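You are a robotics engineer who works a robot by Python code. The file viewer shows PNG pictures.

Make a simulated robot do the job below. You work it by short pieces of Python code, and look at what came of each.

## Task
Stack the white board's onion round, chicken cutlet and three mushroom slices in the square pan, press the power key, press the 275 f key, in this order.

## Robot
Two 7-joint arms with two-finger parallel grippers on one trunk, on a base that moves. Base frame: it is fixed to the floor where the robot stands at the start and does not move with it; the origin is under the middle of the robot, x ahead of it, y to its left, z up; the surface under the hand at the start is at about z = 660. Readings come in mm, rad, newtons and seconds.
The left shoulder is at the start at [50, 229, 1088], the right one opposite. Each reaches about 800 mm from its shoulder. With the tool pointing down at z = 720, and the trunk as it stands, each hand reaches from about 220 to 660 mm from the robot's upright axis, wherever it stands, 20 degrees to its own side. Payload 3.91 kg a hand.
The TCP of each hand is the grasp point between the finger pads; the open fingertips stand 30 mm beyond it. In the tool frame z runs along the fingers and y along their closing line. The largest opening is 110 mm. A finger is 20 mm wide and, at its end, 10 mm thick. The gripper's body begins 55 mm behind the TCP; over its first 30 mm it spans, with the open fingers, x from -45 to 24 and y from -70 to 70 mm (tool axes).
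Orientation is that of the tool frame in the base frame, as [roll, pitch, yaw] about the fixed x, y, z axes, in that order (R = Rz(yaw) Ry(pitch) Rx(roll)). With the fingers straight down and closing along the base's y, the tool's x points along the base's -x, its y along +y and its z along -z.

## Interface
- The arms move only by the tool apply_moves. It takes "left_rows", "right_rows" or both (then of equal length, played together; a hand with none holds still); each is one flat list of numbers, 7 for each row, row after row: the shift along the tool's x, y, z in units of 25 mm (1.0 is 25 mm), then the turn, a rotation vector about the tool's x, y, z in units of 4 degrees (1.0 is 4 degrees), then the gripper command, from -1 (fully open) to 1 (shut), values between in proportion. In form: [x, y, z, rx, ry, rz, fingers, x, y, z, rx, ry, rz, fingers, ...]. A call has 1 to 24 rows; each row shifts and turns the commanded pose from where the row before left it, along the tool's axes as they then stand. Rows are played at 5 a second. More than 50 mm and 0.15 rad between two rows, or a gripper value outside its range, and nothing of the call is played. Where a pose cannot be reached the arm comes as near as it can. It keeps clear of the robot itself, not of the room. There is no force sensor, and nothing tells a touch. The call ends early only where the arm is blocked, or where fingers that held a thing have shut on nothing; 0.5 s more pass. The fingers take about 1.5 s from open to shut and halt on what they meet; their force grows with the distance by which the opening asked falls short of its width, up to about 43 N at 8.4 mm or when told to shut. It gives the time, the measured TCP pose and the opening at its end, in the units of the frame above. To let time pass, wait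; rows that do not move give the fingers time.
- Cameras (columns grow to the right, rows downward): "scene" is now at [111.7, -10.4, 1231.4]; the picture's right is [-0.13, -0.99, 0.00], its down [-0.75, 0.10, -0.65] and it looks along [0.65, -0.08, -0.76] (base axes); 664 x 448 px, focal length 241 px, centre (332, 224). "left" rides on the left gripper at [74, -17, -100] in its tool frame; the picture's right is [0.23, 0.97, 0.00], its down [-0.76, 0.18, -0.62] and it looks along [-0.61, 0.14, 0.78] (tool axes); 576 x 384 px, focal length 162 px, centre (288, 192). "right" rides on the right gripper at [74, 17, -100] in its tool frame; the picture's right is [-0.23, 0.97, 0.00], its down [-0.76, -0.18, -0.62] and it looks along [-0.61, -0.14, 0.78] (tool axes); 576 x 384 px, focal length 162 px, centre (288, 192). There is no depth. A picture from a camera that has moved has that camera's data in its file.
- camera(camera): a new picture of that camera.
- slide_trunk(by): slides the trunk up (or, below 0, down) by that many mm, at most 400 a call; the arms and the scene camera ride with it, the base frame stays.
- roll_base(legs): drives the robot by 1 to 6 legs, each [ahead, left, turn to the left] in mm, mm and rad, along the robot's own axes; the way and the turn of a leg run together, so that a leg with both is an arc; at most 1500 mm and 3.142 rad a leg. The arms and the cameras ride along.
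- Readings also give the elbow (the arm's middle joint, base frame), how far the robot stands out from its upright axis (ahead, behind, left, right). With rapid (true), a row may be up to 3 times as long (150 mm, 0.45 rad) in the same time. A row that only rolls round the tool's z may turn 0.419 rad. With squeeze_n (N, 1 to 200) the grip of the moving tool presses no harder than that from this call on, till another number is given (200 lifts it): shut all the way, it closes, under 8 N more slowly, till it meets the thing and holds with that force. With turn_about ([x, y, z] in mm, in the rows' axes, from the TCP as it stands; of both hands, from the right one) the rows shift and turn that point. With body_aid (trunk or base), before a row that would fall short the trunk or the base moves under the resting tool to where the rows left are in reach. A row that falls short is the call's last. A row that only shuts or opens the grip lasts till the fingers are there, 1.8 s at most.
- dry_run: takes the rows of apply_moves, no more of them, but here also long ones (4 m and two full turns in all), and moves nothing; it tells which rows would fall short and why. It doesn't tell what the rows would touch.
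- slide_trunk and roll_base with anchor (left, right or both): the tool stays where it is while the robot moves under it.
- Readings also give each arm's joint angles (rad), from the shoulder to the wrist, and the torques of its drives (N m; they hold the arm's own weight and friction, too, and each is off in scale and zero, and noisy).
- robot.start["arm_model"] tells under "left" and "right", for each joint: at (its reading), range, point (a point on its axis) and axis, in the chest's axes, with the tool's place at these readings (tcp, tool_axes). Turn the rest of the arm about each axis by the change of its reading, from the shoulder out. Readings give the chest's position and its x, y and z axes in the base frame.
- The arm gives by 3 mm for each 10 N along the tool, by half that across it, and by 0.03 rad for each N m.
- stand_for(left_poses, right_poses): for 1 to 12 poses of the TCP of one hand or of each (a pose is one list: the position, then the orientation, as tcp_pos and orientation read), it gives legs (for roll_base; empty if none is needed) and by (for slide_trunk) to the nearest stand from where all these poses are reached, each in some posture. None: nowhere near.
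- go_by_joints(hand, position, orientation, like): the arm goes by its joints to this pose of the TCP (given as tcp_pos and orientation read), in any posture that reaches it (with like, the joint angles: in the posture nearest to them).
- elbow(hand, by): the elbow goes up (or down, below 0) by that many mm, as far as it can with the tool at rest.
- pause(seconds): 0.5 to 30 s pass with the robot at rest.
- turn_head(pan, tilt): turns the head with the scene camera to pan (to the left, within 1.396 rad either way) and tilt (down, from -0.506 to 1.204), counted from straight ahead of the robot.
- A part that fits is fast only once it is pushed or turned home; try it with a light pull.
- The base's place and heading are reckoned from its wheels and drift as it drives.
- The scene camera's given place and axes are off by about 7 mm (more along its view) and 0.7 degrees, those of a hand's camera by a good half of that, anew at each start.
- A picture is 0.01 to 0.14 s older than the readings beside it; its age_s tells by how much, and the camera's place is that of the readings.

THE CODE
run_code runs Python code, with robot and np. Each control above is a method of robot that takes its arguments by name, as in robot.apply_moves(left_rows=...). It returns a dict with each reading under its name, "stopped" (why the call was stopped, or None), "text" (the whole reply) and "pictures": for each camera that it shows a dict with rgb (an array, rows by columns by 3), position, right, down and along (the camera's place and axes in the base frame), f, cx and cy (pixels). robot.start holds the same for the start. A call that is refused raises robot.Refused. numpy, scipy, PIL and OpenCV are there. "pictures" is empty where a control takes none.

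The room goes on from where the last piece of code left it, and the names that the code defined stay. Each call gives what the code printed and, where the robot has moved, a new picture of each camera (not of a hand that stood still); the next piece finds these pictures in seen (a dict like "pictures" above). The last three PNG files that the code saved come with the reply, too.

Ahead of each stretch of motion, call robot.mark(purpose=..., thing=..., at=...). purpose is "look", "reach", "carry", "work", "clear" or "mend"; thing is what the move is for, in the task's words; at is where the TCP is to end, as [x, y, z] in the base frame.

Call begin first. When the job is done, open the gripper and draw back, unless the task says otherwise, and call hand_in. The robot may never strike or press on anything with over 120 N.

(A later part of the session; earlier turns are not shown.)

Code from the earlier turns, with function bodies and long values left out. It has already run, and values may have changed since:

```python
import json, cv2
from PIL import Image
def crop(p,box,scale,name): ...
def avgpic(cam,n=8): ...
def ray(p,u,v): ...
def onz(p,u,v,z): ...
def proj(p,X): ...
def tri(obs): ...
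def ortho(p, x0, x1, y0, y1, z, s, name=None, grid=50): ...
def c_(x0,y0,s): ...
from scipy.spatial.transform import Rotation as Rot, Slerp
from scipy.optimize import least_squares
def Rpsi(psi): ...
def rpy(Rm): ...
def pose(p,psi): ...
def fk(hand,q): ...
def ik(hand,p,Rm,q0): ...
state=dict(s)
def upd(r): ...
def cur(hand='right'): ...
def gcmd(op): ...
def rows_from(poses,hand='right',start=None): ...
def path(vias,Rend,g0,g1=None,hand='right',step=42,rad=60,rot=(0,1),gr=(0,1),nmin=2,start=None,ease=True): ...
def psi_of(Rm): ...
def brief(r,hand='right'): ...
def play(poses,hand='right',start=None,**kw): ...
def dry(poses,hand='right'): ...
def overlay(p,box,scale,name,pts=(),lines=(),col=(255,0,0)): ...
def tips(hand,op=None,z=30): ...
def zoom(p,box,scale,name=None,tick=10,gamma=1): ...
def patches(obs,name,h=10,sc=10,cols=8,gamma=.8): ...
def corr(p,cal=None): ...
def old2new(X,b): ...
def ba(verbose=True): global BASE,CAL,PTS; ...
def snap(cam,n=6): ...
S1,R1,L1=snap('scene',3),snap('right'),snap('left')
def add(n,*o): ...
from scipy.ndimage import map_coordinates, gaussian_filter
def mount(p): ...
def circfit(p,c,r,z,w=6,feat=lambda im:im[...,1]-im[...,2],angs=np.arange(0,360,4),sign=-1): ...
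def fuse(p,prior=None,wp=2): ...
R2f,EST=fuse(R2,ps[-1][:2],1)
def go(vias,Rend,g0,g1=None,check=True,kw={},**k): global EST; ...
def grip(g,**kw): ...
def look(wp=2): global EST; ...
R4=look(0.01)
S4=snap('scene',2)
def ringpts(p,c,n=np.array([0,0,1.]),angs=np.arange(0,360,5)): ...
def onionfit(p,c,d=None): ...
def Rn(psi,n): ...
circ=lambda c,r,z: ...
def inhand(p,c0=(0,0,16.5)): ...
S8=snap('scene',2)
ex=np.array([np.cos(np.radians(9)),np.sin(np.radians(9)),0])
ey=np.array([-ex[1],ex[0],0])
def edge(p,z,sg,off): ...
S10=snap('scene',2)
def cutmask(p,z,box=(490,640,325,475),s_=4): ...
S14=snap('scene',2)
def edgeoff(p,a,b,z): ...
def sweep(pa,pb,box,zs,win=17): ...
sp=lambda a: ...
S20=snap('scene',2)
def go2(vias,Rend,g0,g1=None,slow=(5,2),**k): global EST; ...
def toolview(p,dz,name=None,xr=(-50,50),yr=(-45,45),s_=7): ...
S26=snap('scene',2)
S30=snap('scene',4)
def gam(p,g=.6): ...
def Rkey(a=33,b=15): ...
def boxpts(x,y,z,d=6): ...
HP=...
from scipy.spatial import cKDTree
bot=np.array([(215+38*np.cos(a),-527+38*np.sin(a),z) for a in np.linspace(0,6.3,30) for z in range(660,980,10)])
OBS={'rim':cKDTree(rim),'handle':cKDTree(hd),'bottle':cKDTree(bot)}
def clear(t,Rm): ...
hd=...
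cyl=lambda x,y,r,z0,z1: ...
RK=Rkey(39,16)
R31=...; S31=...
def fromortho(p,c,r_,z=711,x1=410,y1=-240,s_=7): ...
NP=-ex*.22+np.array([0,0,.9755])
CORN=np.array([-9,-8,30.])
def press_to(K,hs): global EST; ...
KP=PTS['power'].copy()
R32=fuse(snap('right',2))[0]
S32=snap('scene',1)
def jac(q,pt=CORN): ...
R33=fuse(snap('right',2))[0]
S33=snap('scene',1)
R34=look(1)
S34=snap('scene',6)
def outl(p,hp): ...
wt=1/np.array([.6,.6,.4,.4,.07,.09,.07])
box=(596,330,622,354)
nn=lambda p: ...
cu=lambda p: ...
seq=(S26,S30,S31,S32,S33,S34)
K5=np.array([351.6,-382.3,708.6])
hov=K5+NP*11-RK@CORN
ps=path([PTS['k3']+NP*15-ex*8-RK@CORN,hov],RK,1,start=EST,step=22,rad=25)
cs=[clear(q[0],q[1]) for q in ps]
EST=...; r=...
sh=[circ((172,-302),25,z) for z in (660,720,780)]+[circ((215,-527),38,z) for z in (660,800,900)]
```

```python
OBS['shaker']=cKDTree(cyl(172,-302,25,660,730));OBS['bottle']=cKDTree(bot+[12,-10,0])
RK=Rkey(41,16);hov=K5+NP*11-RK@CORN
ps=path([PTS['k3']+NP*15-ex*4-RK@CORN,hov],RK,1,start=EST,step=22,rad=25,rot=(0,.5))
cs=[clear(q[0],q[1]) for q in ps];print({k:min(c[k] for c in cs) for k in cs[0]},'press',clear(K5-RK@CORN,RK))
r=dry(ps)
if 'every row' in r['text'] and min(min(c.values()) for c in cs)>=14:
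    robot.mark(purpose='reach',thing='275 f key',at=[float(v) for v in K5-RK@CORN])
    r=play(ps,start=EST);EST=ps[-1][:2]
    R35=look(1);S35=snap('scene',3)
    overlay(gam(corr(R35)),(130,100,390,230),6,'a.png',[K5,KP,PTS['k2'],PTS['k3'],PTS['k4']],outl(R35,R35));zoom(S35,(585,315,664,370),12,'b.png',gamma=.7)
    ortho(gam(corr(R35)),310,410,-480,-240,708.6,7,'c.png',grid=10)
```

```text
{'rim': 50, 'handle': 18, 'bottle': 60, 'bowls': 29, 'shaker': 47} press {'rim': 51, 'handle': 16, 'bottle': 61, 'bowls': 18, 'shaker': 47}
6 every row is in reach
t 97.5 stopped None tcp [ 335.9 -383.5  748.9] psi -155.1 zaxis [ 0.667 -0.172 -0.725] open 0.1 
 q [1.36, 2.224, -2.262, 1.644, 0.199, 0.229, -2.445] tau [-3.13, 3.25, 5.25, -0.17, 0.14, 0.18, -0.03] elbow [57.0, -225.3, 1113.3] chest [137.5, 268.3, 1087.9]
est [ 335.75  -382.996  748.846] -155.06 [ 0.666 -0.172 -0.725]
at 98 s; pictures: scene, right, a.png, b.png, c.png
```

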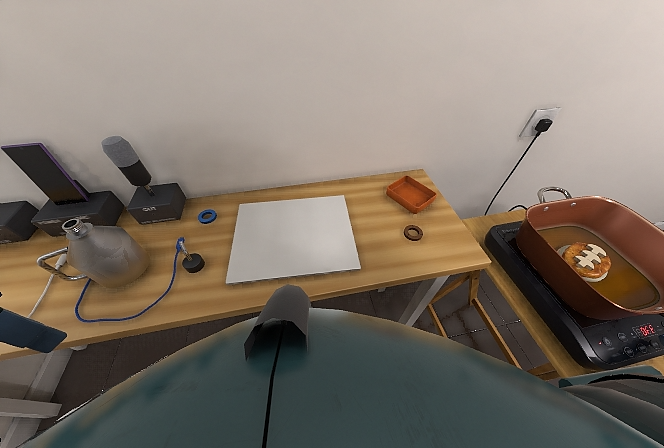

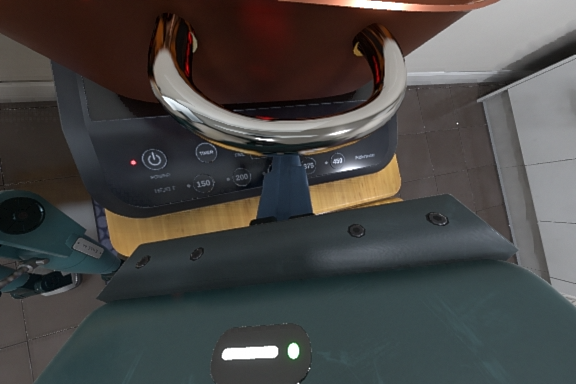

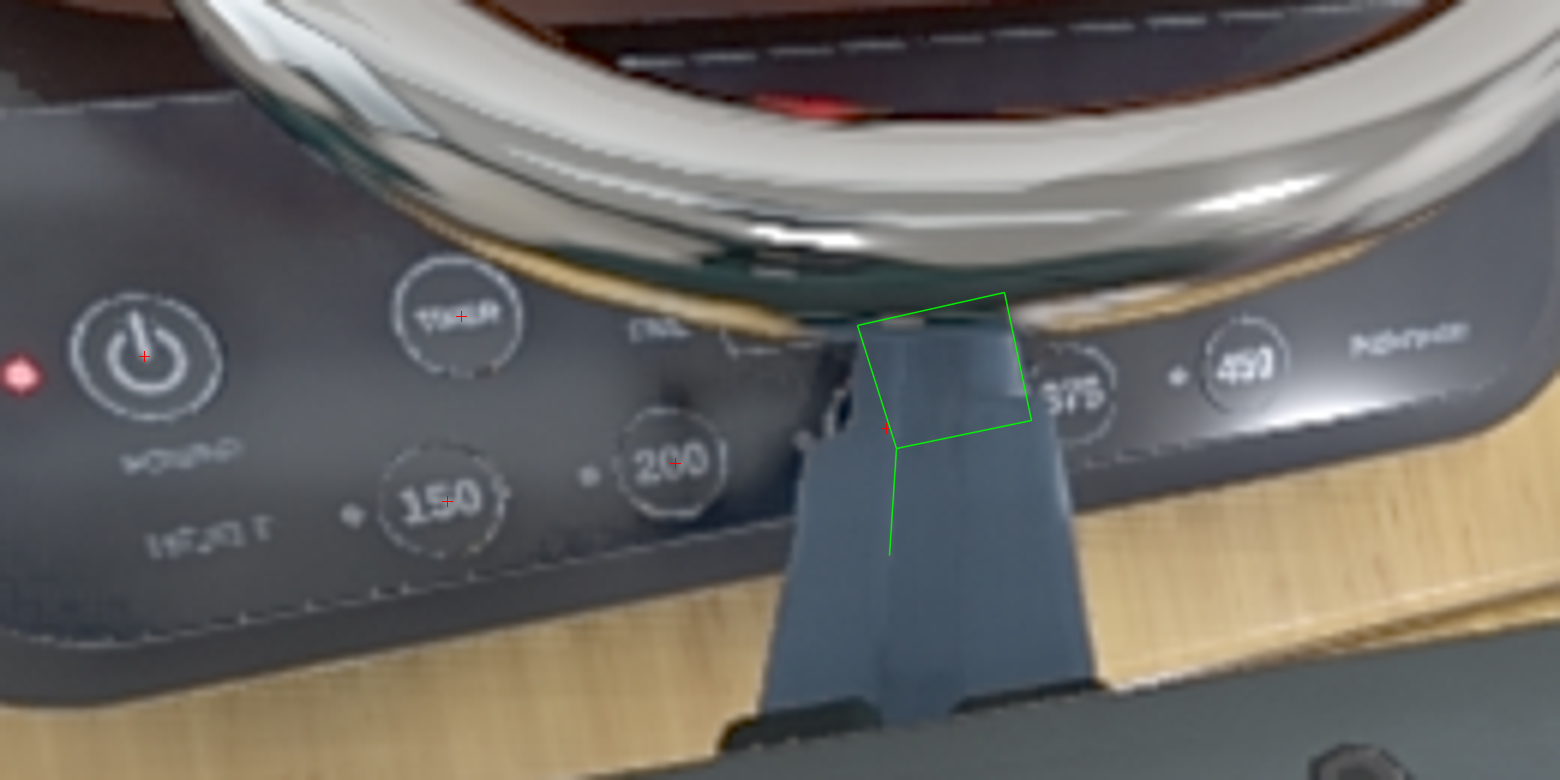

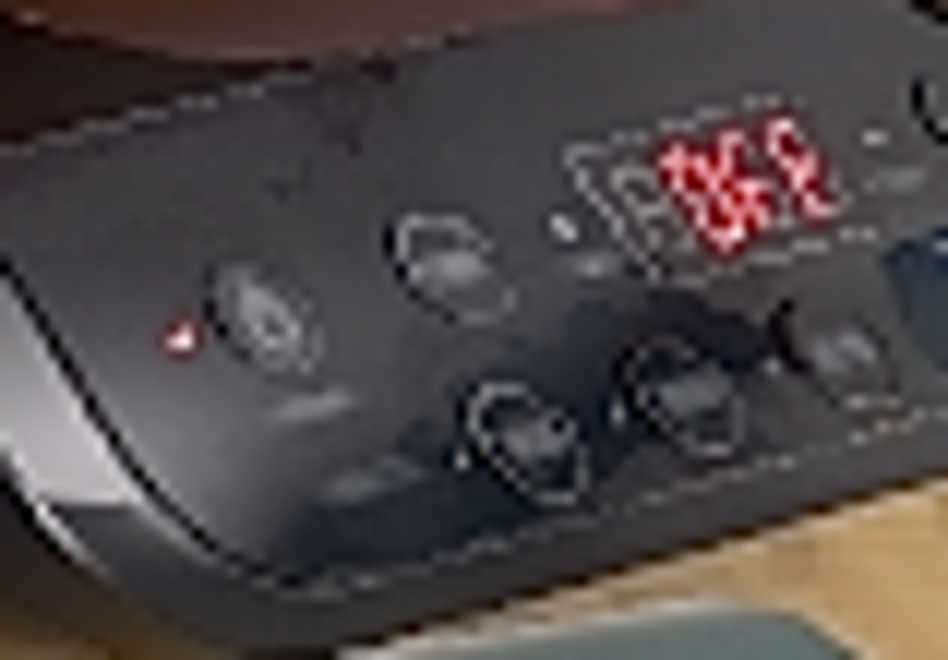

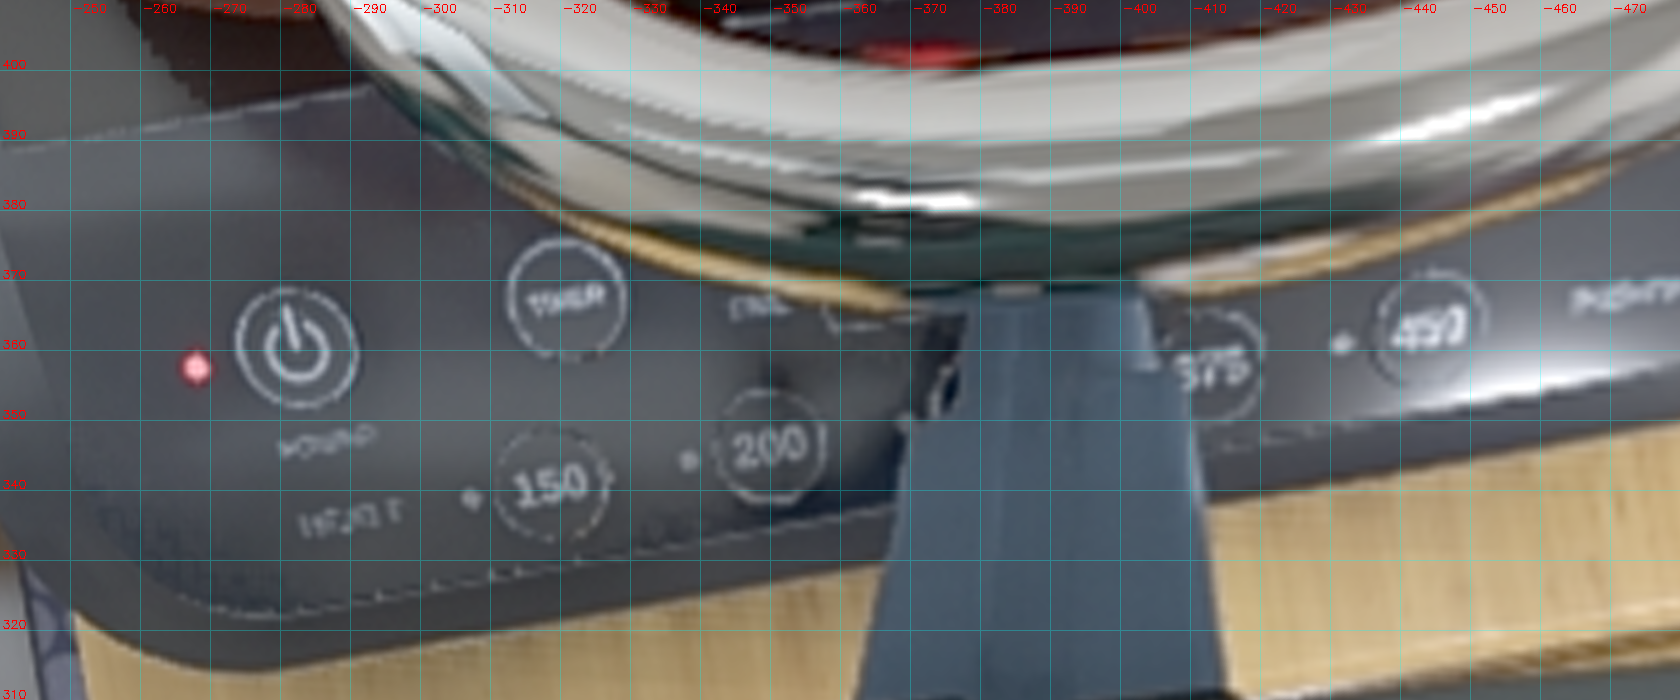

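```python
K5=np.array([352,-382.3,708.6]);tau0=np.array(state['right_joint torques'])
robot.mark(purpose='work',thing='275 f key',at=[float(v) for v in K5-RK@CORN])
press_to(K5,[5.5,1.5,-1.8])
R36=fuse(snap('right',3))[0];S36=snap('scene',3);print(EST[0],R36['hands']['right'][0])
J=np.array(state['chest axes']).T@jac(state['right_joint angles']);dt=np.array(state['right_joint torques'])-tau0
print(dt,np.linalg.lstsq(J.T*wt[:,None],-dt*wt,rcond=None)[:2])
zoom(R36,(110,80,410,230),5,'a.png',gamma=.7)
Image.fromarray(np.vstack([zoom(p,(594,318,664,362),14,gamma=.6) for p in (S35,S36)])).save('b.png')
```

```text
3 every row is in reach
{'rim': 49, 'handle': 15, 'bottle': 61, 'bowls': 17, 'shaker': 47}
t 98.3 stopped None tcp [ 340.6 -381.   739.1] psi -154.8 zaxis [ 0.669 -0.175 -0.722] open 0.1 
 q [1.415, 2.215, -2.302, 1.63, 0.194, 0.211, -2.461] tau [-3.61, 1.36, 2.43, 0.89, -0.13, 0.25, 0.01] elbow [59.0, -224.4, 1103.8] chest [137.1, 268.7, 1089.6]
[ 340.164 -381.333  736.755] [ 339.24  -381.558  739.121]
[-0.48 -1.89 -2.82  1.06 -0.27  0.07  0.04] (array([-1.6  , -1.811,  9.074]), array([0.898]))
at 98 s; pictures: scene, right, a.png, b.png
```

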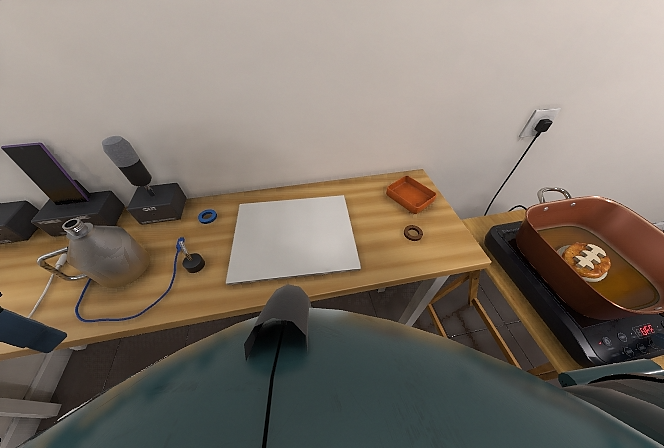

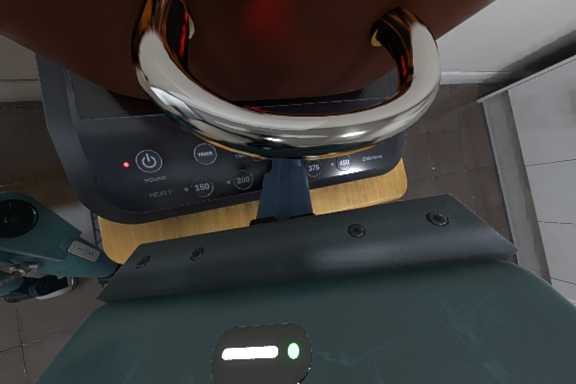

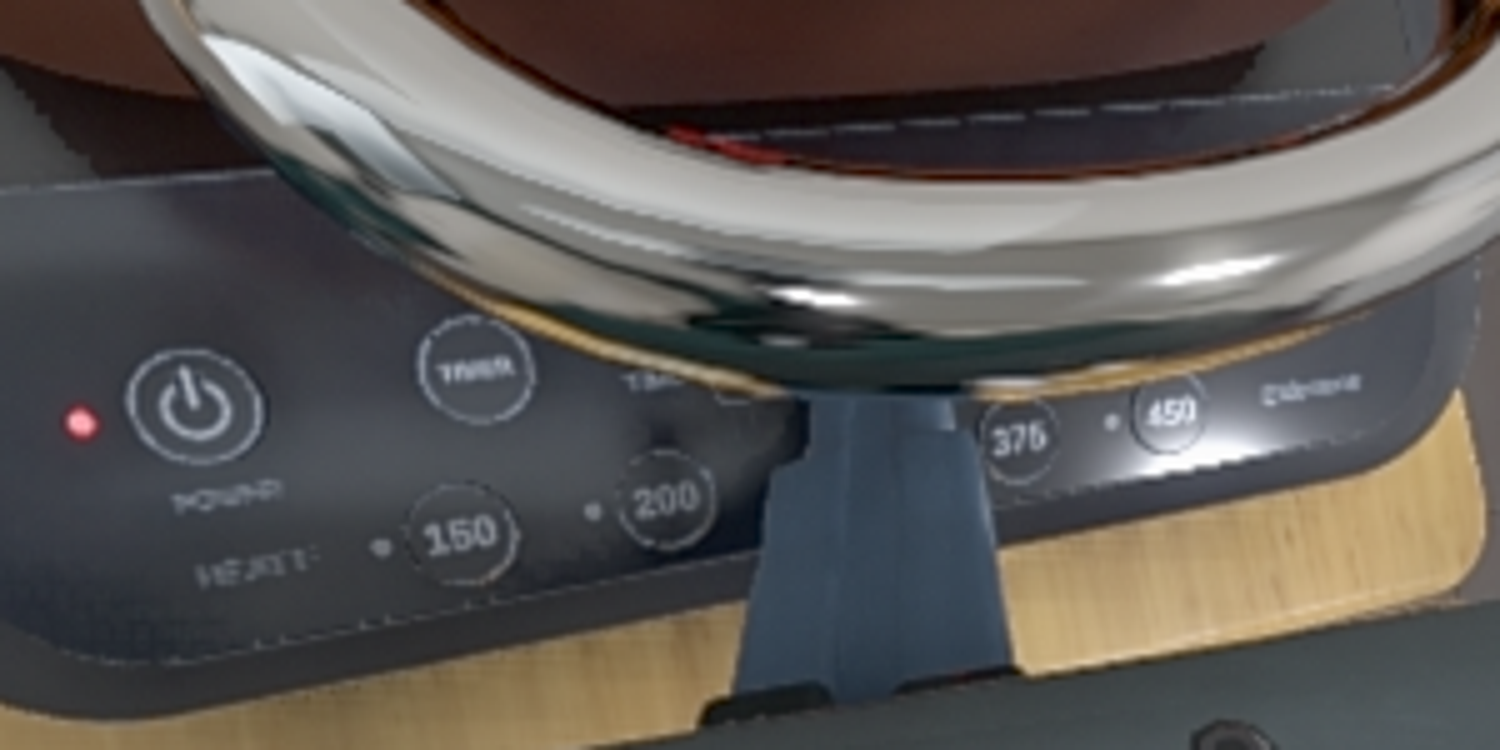

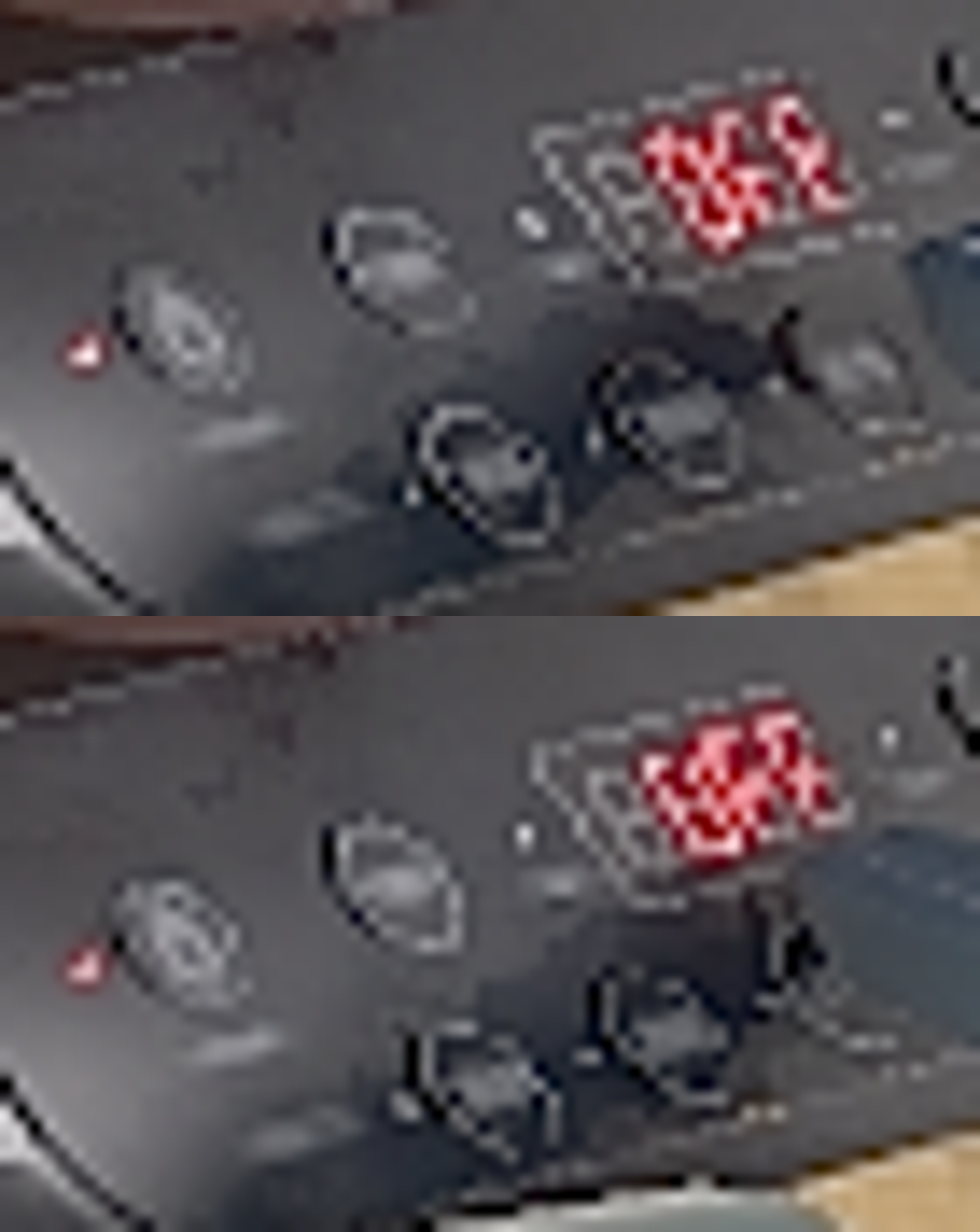

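```python
press_to(K5,[-4.3])
R37=fuse(snap('right',6))[0];S37=snap('scene',3);print(EST[0],R37['hands']['right'][0])
J=np.array(state['chest axes']).T@jac(state['right_joint angles']);dt=np.array(state['right_joint torques'])-tau0
print(dt,np.linalg.lstsq(J.T*wt[:,None],-dt*wt,rcond=None)[:2])
def relmove(pa,pb,K,regs):
    """motion of the hand between two hand pictures, from the printed panel; gives the fingertip corner's shift"""
    A=corr(pa);t,Rm=pa['hands']['right'];tip=t+Rm@CORN
    f=lambda p:(lambda g:(gaussian_filter(g,1)-gaussian_filter(g,4)))(np.log(p['rgb'].mean(-1)+20));Ia,Ib=f(pa),f(pb)
    uv=np.array([(u+.5,v+.5) for x0,y0,x1,y1 in regs for u in range(x0,x1) for v in range(y0,y1)]);D=np.array([ray(A,*w)[1] for w in uv]);O=A['position']
    X=O+D*(((K-O)@NP)/(D@NP))[:,None];va=map_coordinates(Ia,[uv[:,1]-.5,uv[:,0]-.5])
    def res(x):
        w=proj(A,Rot.from_rotvec(-x[3:]/100).apply(X-tip-x[:3])+tip);return map_coordinates(Ib,[w[:,1]-.5,w[:,0]-.5])-va
    o=least_squares(res,np.zeros(6),diff_step=None,loss='soft_l1',f_scale=.02);return o.x[:3],o.x[:3]@NP,o.x[3:]/100,np.std(o.fun),np.std(va)
print(relmove(R36,R37,K5,[(120,148,168,186),(146,176,256,202),(192,146,218,168),(308,162,385,174)]))
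Image.fromarray(np.vstack([zoom(p,(594,318,664,362),12,gamma=.6) for p in (S35,S36,S37)])).save('b.png')
```

```text
1 every row is in reach
{'rim': 47, 'handle': 15, 'bottle': 62, 'bowls': 15, 'shaker': 45}
t 98.8 stopped None tcp [ 340.5 -380.9  738.9] psi -154.8 zaxis [ 0.671 -0.18  -0.72 ] open 0.1 
 q [1.426, 2.217, -2.309, 1.628, 0.192, 0.209, -2.464] tau [-3.62, 0.16, 0.47, 1.13, -0.3, 0.16, -0.04] elbow [59.3, -226.2, 1098.6] chest [136.9, 271.0, 1089.6]
[ 340.708 -381.247  734.317] [ 339.254 -381.453  739.03 ]
[-0.49 -3.09 -4.78  1.3  -0.44 -0.02 -0.01] (array([-3.115, -2.137, 15.887]), array([2.682]))
(array([ 0.04 ,  0.059, -0.119]), np.float64(-0.12655472755864247), array([-0.005, -0.005, -0.002]), np.float64(0.02188731496287074), np.float64(0.1335532843011115))
at 99 s; pictures: scene, b.png
```

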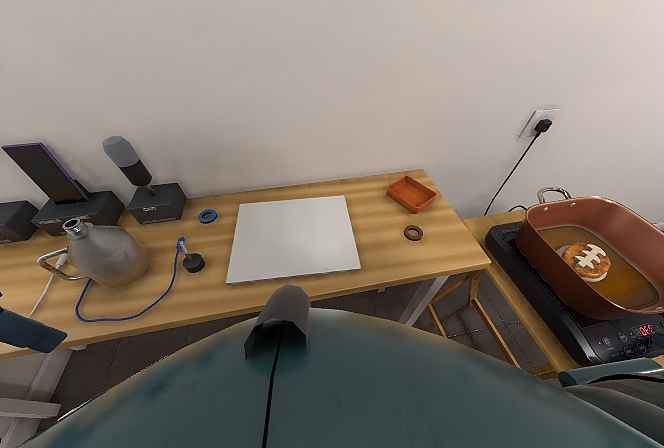

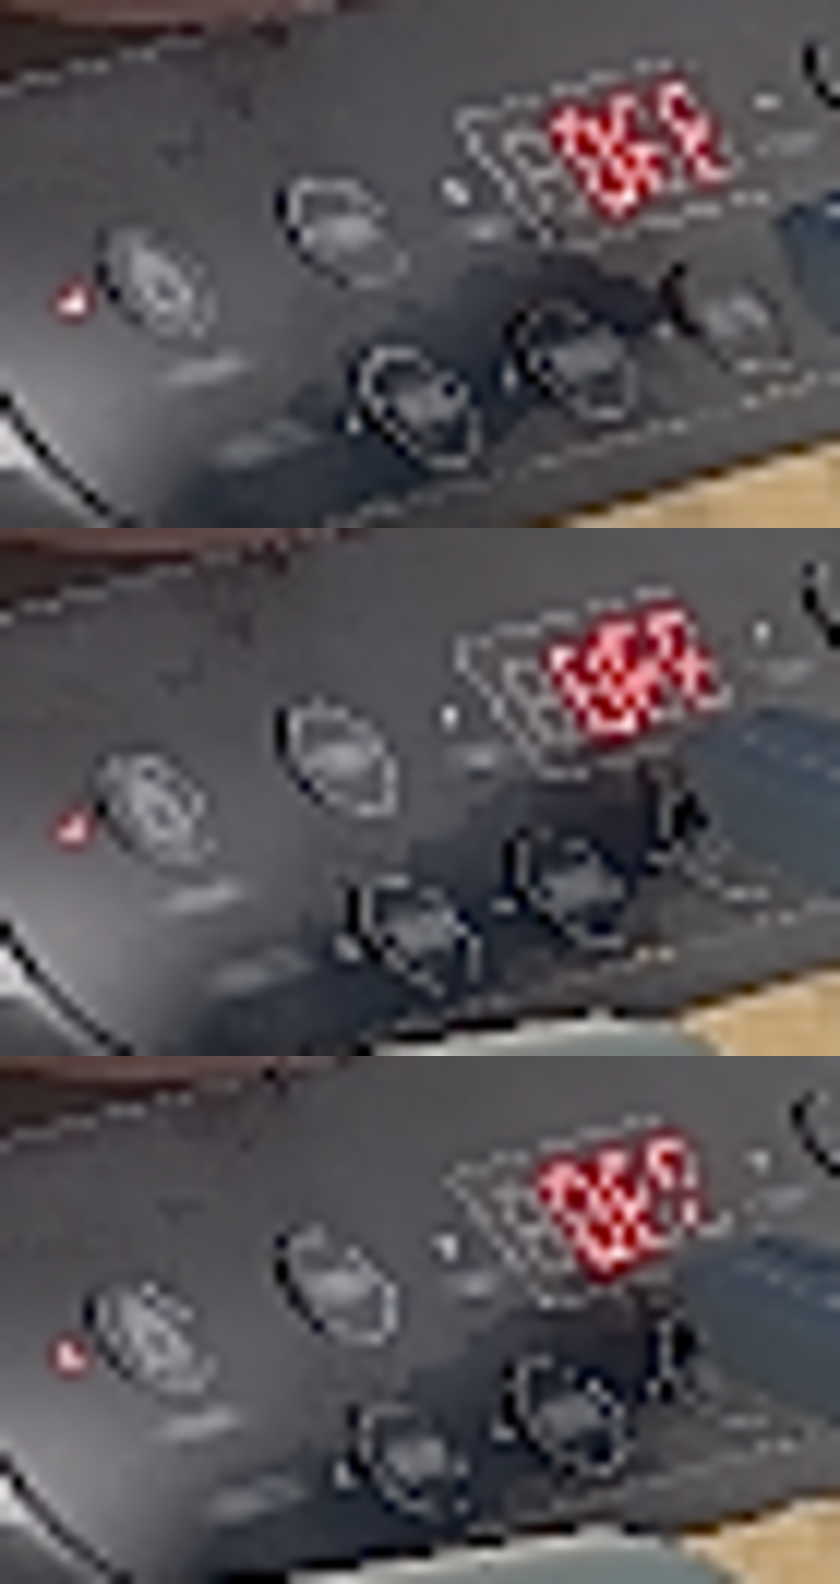

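```python
out=np.array([298,-335,790.])
ps=path([K5+NP*14-ex*3-RK@CORN,out],RK,1,start=EST,step=22,rad=10)
cs=[clear(q[0],q[1]) for q in ps]
for q,c in zip(ps,cs): print(q[0].round(),c,round((q[0]+RK@CORN-K5)@NP,1))
r=dry(ps)
if 'every row' in r['text'] and min(min(c.values()) for c in cs)>=14:
    robot.mark(purpose='clear',thing='275 f key',at=[float(v) for v in out])
    r=play(ps,start=EST);EST=ps[-1][:2]
    R38=look(1);S38=snap('scene',3)
    zoom(R38,(130,60,430,220),5,'a.png',gamma=.7);zoom(S38,(474,170,664,380),5,'b.png',gamma=.7)
```

```text
[ 336. -382.  746.] {'rim': 59, 'handle': 19, 'bottle': 60, 'bowls': 26, 'shaker': 50} 8.2
[ 326. -372.  761.] {'rim': 66, 'handle': 21, 'bottle': 67, 'bowls': 43, 'shaker': 51} 24.3
[ 315. -358.  772.] {'rim': 67, 'handle': 20, 'bottle': 78, 'bowls': 53, 'shaker': 50} 37.1
[ 304. -344.  783.] {'rim': 63, 'handle': 21, 'bottle': 90, 'bowls': 50, 'shaker': 52} 49.9
[ 298. -335.  790.] {'rim': 63, 'handle': 21, 'bottle': 98, 'bowls': 51, 'shaker': 57} 57.7
5 every row is in reach
t 100.1 stopped None tcp [ 300.9 -335.2  791.5] psi -155.1 zaxis [ 0.666 -0.177 -0.725] open 0.1 
 q [1.227, 2.436, -2.166, 1.918, 0.147, 0.176, -2.447] tau [-5.22, 3.74, 5.28, -0.27, 0.1, 0.31, 0.06] elbow [12.5, -187.5, 1153.5] chest [136.6, 269.4, 1088.8]
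est [ 299.199 -335.039  790.16 ] -155.02 [ 0.666 -0.175 -0.725]
at 100 s; pictures: scene, right, a.png, b.png
```

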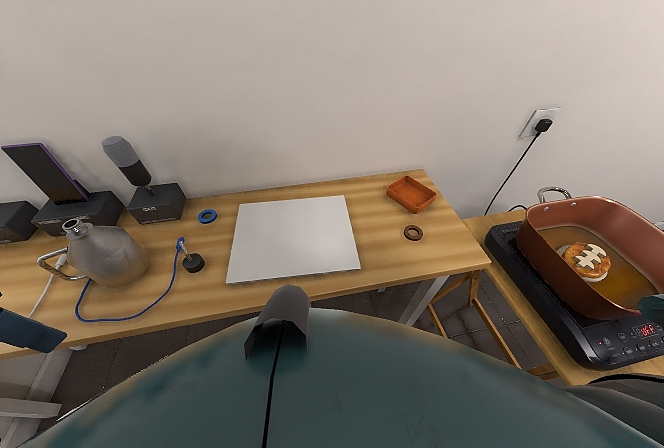

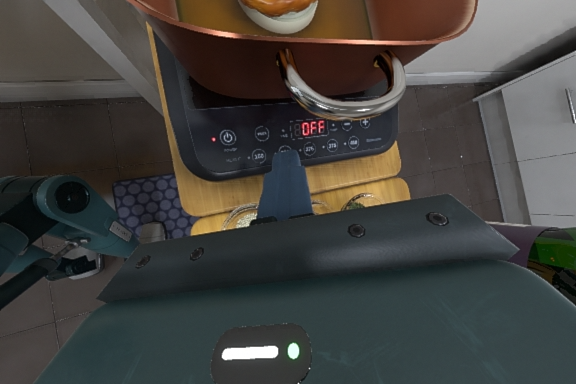

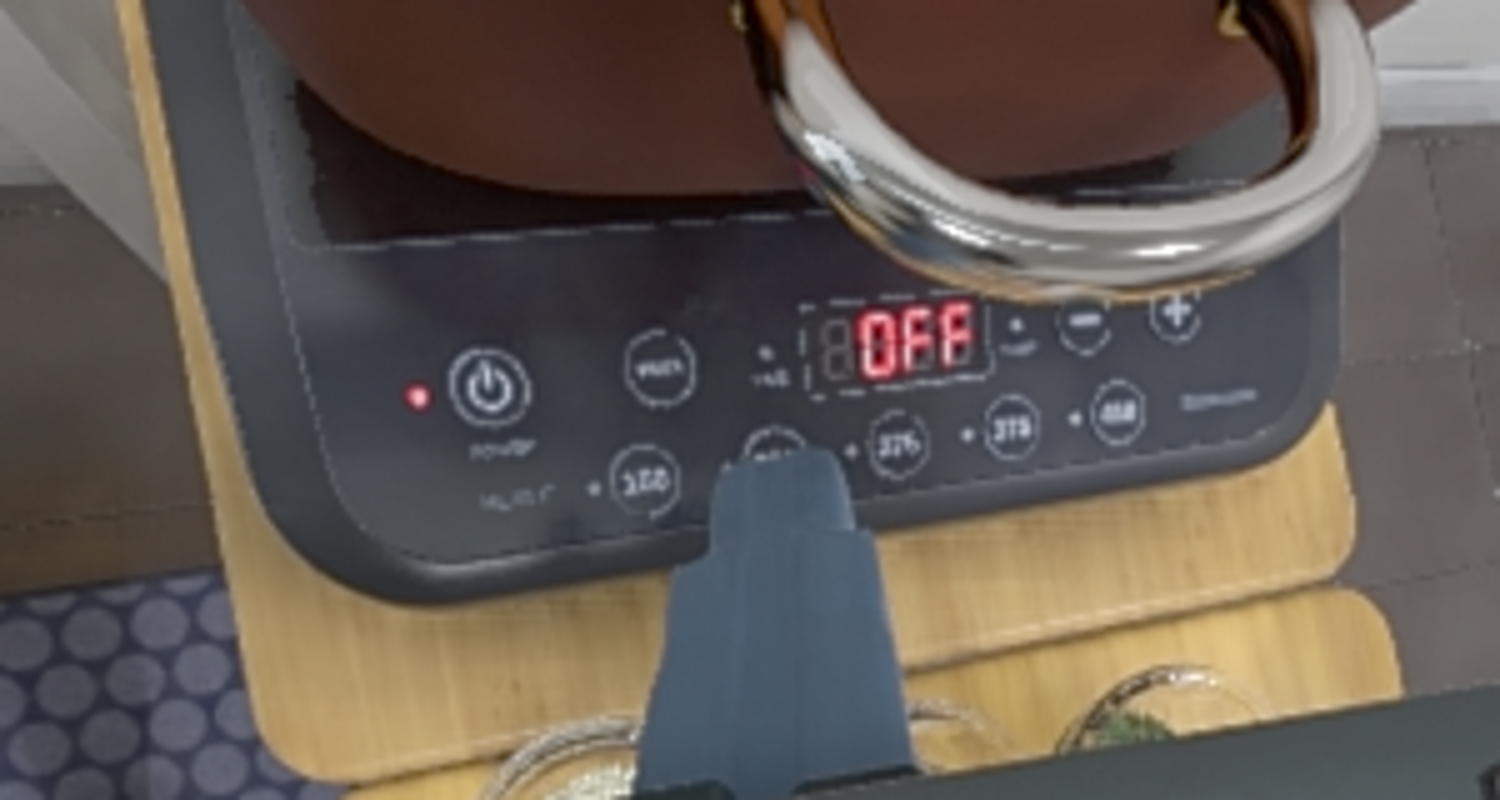

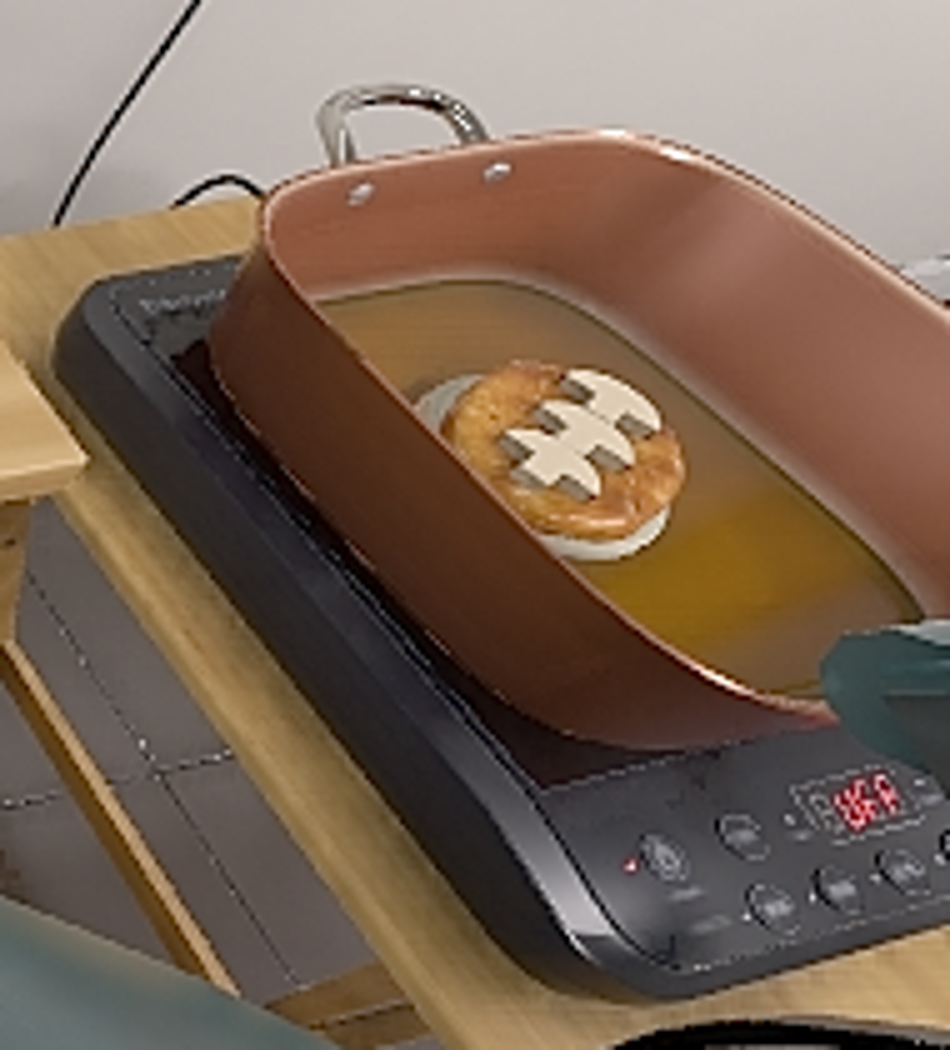

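```python
pu=np.cross(ey,NP);pv=ey
K0={'P':KP,'T':PTS['k2'],'150':PTS['k3'],'200':PTS['k4'],'275':np.array([351.9,-381.8,708.6]),'375':np.array([357.6,-413.2,708.6]),'450':np.array([363.3,-444.6,708.6]),'-':onz(corr(R38),130+1084/5,60+322/5,714)}
def ringcentre(p,K,r0):
    A=corr(p);g=np.log(p['rgb'].mean(-1)+20);I=gaussian_filter(g,.5)-gaussian_filter(g,2);aa=np.linspace(0,2*np.pi,72,endpoint=False);C=np.outer(np.cos(aa),pu)+np.outer(np.sin(aa),pv)
    def sc(x): w=proj(A,K+x[0]*pu+x[1]*pv+x[2]*C)-.5;return -map_coordinates(I,[w[:,1],w[:,0]],order=1).mean()
    b=min(((sc((a,c,r_)),a,c,r_) for a in np.arange(-3,3.1,.5) for c in np.arange(-3,3.1,.5) for r_ in(r0-.3,r0,r0+.3)))
    from scipy.optimize import minimize
    o=minimize(sc,np.array(b[1:])+.01,method='Nelder-Mead',options=dict(initial_simplex=np.array(b[1:])+np.vstack([np.zeros(3),.3*np.eye(3)])));return proj(A,K+o.x[0]*pu+o.x[1]*pv),o.x,-o.fun
views={'R38':(R38,['P','T','150','275','375','450']),'R31':(R31,['T','200','375']),'R32':(R32,['T','150','375','450','-']),'R33':(R33,['T','150','375','450','-']),'R34':(R34,['T','150','375','450','-']),
'R35':(R35,['P','T','150','200','450']),'R36':(R36,['P','T','150','200','375','450']),'R37':(R37,['P','T','150','200','375','450'])}
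OB=[]
for vn,(p,ks) in views.items():
    for k in ks:
        uv,x,q_=ringcentre(p,K0[k],8.3 if k in'PT-' else 7.8);OB.append((vn,k,uv))
kn=list(K0);vn_=list(views);CV={v:corr(views[v][0]) for v in vn_};TIP={v:(lambda t,Rm:t+Rm@CORN)(*views[v][0]['hands']['right']) for v in vn_}
def unpack(x):
    pl=x[:3];P={}
    for i,k in enumerate(kn):
        a=(K0[k]-K5)@pu+x[3+2*i];b=(K0[k]-K5)@pv+x[4+2*i];P[k]=K5+a*pu+b*pv+(pl[0]+pl[1]*a/100+pl[2]*b/100)*NP
    return pl,P,dict(zip(vn_,x[3+2*len(kn):].reshape(-1,6)))
def res(x):
    pl,P,V=unpack(x);r_=[]
    for v,k,uv in OB: r_+=list((proj(CV[v],Rot.from_rotvec(-V[v][3:]/1000).apply(P[k]-TIP[v]-V[v][:3])+TIP[v])-uv)/.12)
    for v in vn_: r_+=list(V[v]/[1,1,1,2,2,2])
    return np.array(r_+[pl[2]/.5])
o=least_squares(res,np.zeros(3+2*len(kn)+6*len(vn_)),loss='soft_l1');pl,P,V=unpack(o.x);print(pl,'rms px',np.std(o.fun[:2*len(OB)])*.12)
for v,k in(('R32','P'),('R33','P'),('R36','275'),('R37','275')):
    d=TIP[v]+V[v][:3]-P[k];print(v,k,'off centre',round(d@pu,2),round(d@pv,2),'height over key top',round(d@NP,2))
```

```text
[1.276 0.65  1.083] rms px 1.2624688863412292
R32 P off centre 0.11 0.47 height over key top -0.84
R33 P off centre 0.23 0.59 height over key top -0.49
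R36 275 off centre 0.77 -0.12 height over key top -0.0
R37 275 off centre 0.78 -0.04 height over key top -0.4
at 100 s; pictures: none, as the robot has not moved
```

```python
for it in range(8):
    e=np.linalg.norm(o.fun[:2*len(OB)].reshape(-1,2),axis=1)*.12
    if e.max()<.45: break
    print('drop',OB[e.argmax()][:2],e.max().round(1));OB.pop(int(e.argmax()))
    o=least_squares(res,o.x,loss='soft_l1')
pl,P,V=unpack(o.x);print(pl,'rms px',np.std(o.fun[:2*len(OB)])*.12,len(OB))
for v,k in(('R32','P'),('R33','P'),('R36','275'),('R37','275')):
    d=TIP[v]+V[v][:3]-P[k];print(v,k,'off centre',round(d@pu,2),round(d@pv,2),'height over key top',round(d@NP,2))
```

```text
drop ('R37', '375') 6.5
drop ('R31', '200') 5.7
drop ('R36', '375') 5.4
drop ('R36', '450') 1.6
drop ('R37', '450') 2.9
drop ('R35', '450') 0.5
[1.556 0.278 0.088] rms px 0.05950373113858491 35
R32 P off centre 0.0 0.31 height over key top -0.28
R33 P off centre 0.11 0.43 height over key top 0.08
R36 275 off centre 0.36 -0.7 height over key top -0.39
R37 275 off centre 0.36 -0.69 height over key top -0.58
at 100 s; pictures: none, as the robot has not moved
```

```python
HP=np.vstack([HP,boxpts((-11,11),(-72,72),(-55,30))])
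out=np.array([305,-290,900.])
ps=path([(292,-320,835),out],Rkey(30,16),1,-1,start=EST,step=30,rad=30,gr=(.2,.9),rot=(.4,1))
cs=[clear(q[0],q[1]) for q in ps];print({k:min(c[k] for c in cs) for k in cs[0]})
r=dry(ps)
if 'every row' in r['text'] and min(min(c.values()) for c in cs)>=14:
    robot.mark(purpose='clear',thing='275 f key',at=[float(v) for v in out])
    r=play(ps,start=EST);EST=ps[-1][:2]
    R39=look(1);S39=snap('scene',3)
    zoom(R39,(110,0,470,230),4,'a.png',gamma=.8);zoom(S39,(474,170,664,380),5,'b.png',gamma=.7)
    Image.fromarray(np.vstack([zoom(p,(0,120,664,380),2) for p in (S1,S39)])).save('c.png')
```

```text
{'rim': 55, 'handle': 7, 'bottle': 101, 'bowls': 43, 'shaker': 67}
6 right hand would fall short: row 6 (row 6: joint 2, 7 at its end (1 is at the shoulder); short by 13.0 mm and 0.035 rad; another posture of the arm reaches the last pose; with body_aid the robot looks for a place from which the rows are in reach)
at 100 s; pictures: scene
```

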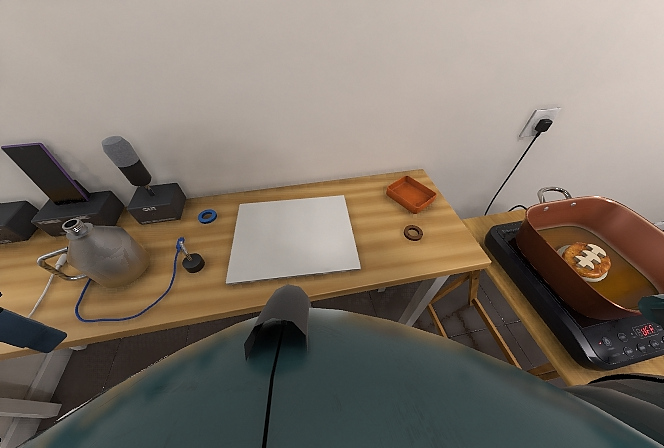

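```python
cand=[]
for via,out,Rr in (((284,-345,835),(295,-350,905),RK),((284,-345,835),(300,-345,905),Rkey(41,24)),((284,-350,840),(300,-365,915),Rkey(41,24))):
    ps=path([via,out],Rr,1,-1,start=EST,step=30,rad=30,gr=(.3,.95),rot=(.3,1))
    cs=[clear(q[0],q[1]) for q in ps];print({k:min(c[k] for c in cs) for k in cs[0]},cs[-1]);dry(ps);cand.append(ps)
```

```text
{'rim': 58, 'handle': 10, 'bottle': 82, 'bowls': 41, 'shaker': 65} {'rim': 83, 'handle': 71, 'bottle': 82, 'bowls': 142, 'shaker': 157}
6 every row is in reach
{'rim': 58, 'handle': 10, 'bottle': 90, 'bowls': 41, 'shaker': 65} {'rim': 72, 'handle': 64, 'bottle': 96, 'bowls': 133, 'shaker': 153}
6 right hand would fall short: row 5, 6 (row 5: joint 2, 7 at its end (1 is at the shoulder); short by 8.0 mm and 0.017 rad; another posture of the arm reaches the last pose; with body_aid the robot looks for a place from which the rows are in reach)
{'rim': 58, 'handle': 10, 'bottle': 76, 'bowls': 42, 'shaker': 66} {'rim': 80, 'handle': 65, 'bottle': 76, 'bowls': 143, 'shaker': 162}
6 right hand would fall short: row 6 (row 6: joint 2, 7 at its end (1 is at the shoulder); short by 4.0 mm and 0.017 rad; another posture of the arm reaches the last pose; with body_aid the robot looks for a place from which the rows are in reach)
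at 100 s; pictures: scene
```

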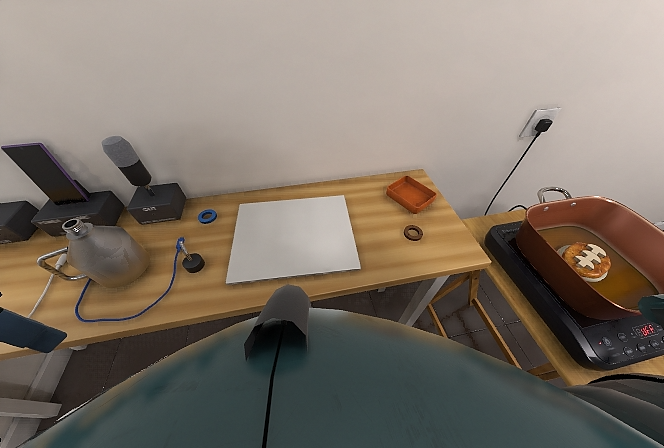

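```python
out=np.array([292,-350,905.])
ps=path([(275,-345,830),out],RK,1,-1,start=EST,step=26,rad=25,gr=(.45,.9))
cs=[clear(q[0],q[1]) for q in ps];print({k:min(c[k] for c in cs) for k in cs[0]})
r=dry(ps)
if 'every row' in r['text'] and min(min(c.values()) for c in cs)>=14:
    robot.mark(purpose='clear',thing='275 f key',at=[float(v) for v in out])
    r=play(ps,start=EST);EST=ps[-1][:2]
    R39=look(1);S39=snap('scene',3)
    zoom(R39,(110,0,470,230),4,'a.png',gamma=.8);zoom(S39,(474,170,664,380),5,'b.png',gamma=.7)
    Image.fromarray(np.vstack([zoom(p,(0,120,664,380),2) for p in (S1,S39)])).save('c.png')
```

```text
{'rim': 61, 'handle': 13, 'bottle': 82, 'bowls': 40, 'shaker': 64}
6 every row is in reach
at 100 s; pictures: scene
```

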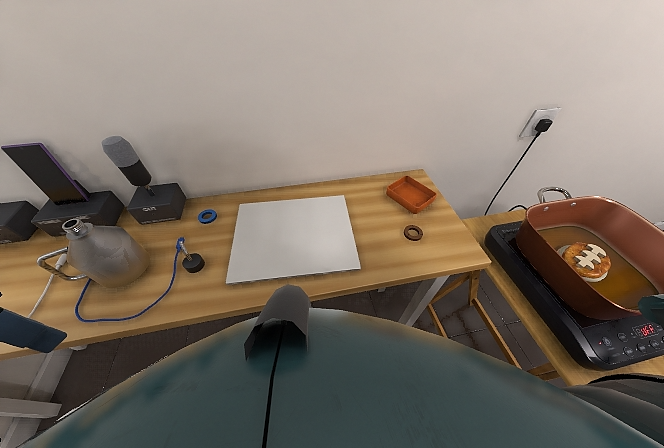

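```python
robot.mark(purpose='clear',thing='275 f key',at=[float(v) for v in out])
r=play(ps,start=EST);EST=ps[-1][:2]
R39=look(1);S39=snap('scene',3)
zoom(R39,(110,0,470,230),4,'a.png',gamma=.8);zoom(S39,(474,170,664,380),5,'b.png',gamma=.7)
Image.fromarray(np.vstack([zoom(p,(0,120,664,380),2) for p in (S1,S39)])).save('c.png')
```

```text
t 101.7 stopped None tcp [ 294.1 -352.3  903.9] psi -154.8 zaxis [ 0.664 -0.169 -0.728] open 94.6 
 q [0.731, 2.555, -1.857, 1.972, 0.513, 0.419, -2.531] tau [-3.87, 7.59, 4.04, -2.53, 0.17, 0.19, 0.05] elbow [57.5, -155.3, 1270.9] chest [136.6, 269.3, 1088.6]
est [ 292.234 -351.684  904.161] -154.9 [ 0.665 -0.17  -0.727]
at 102 s; pictures: scene, right, a.png, b.png, c.png
```

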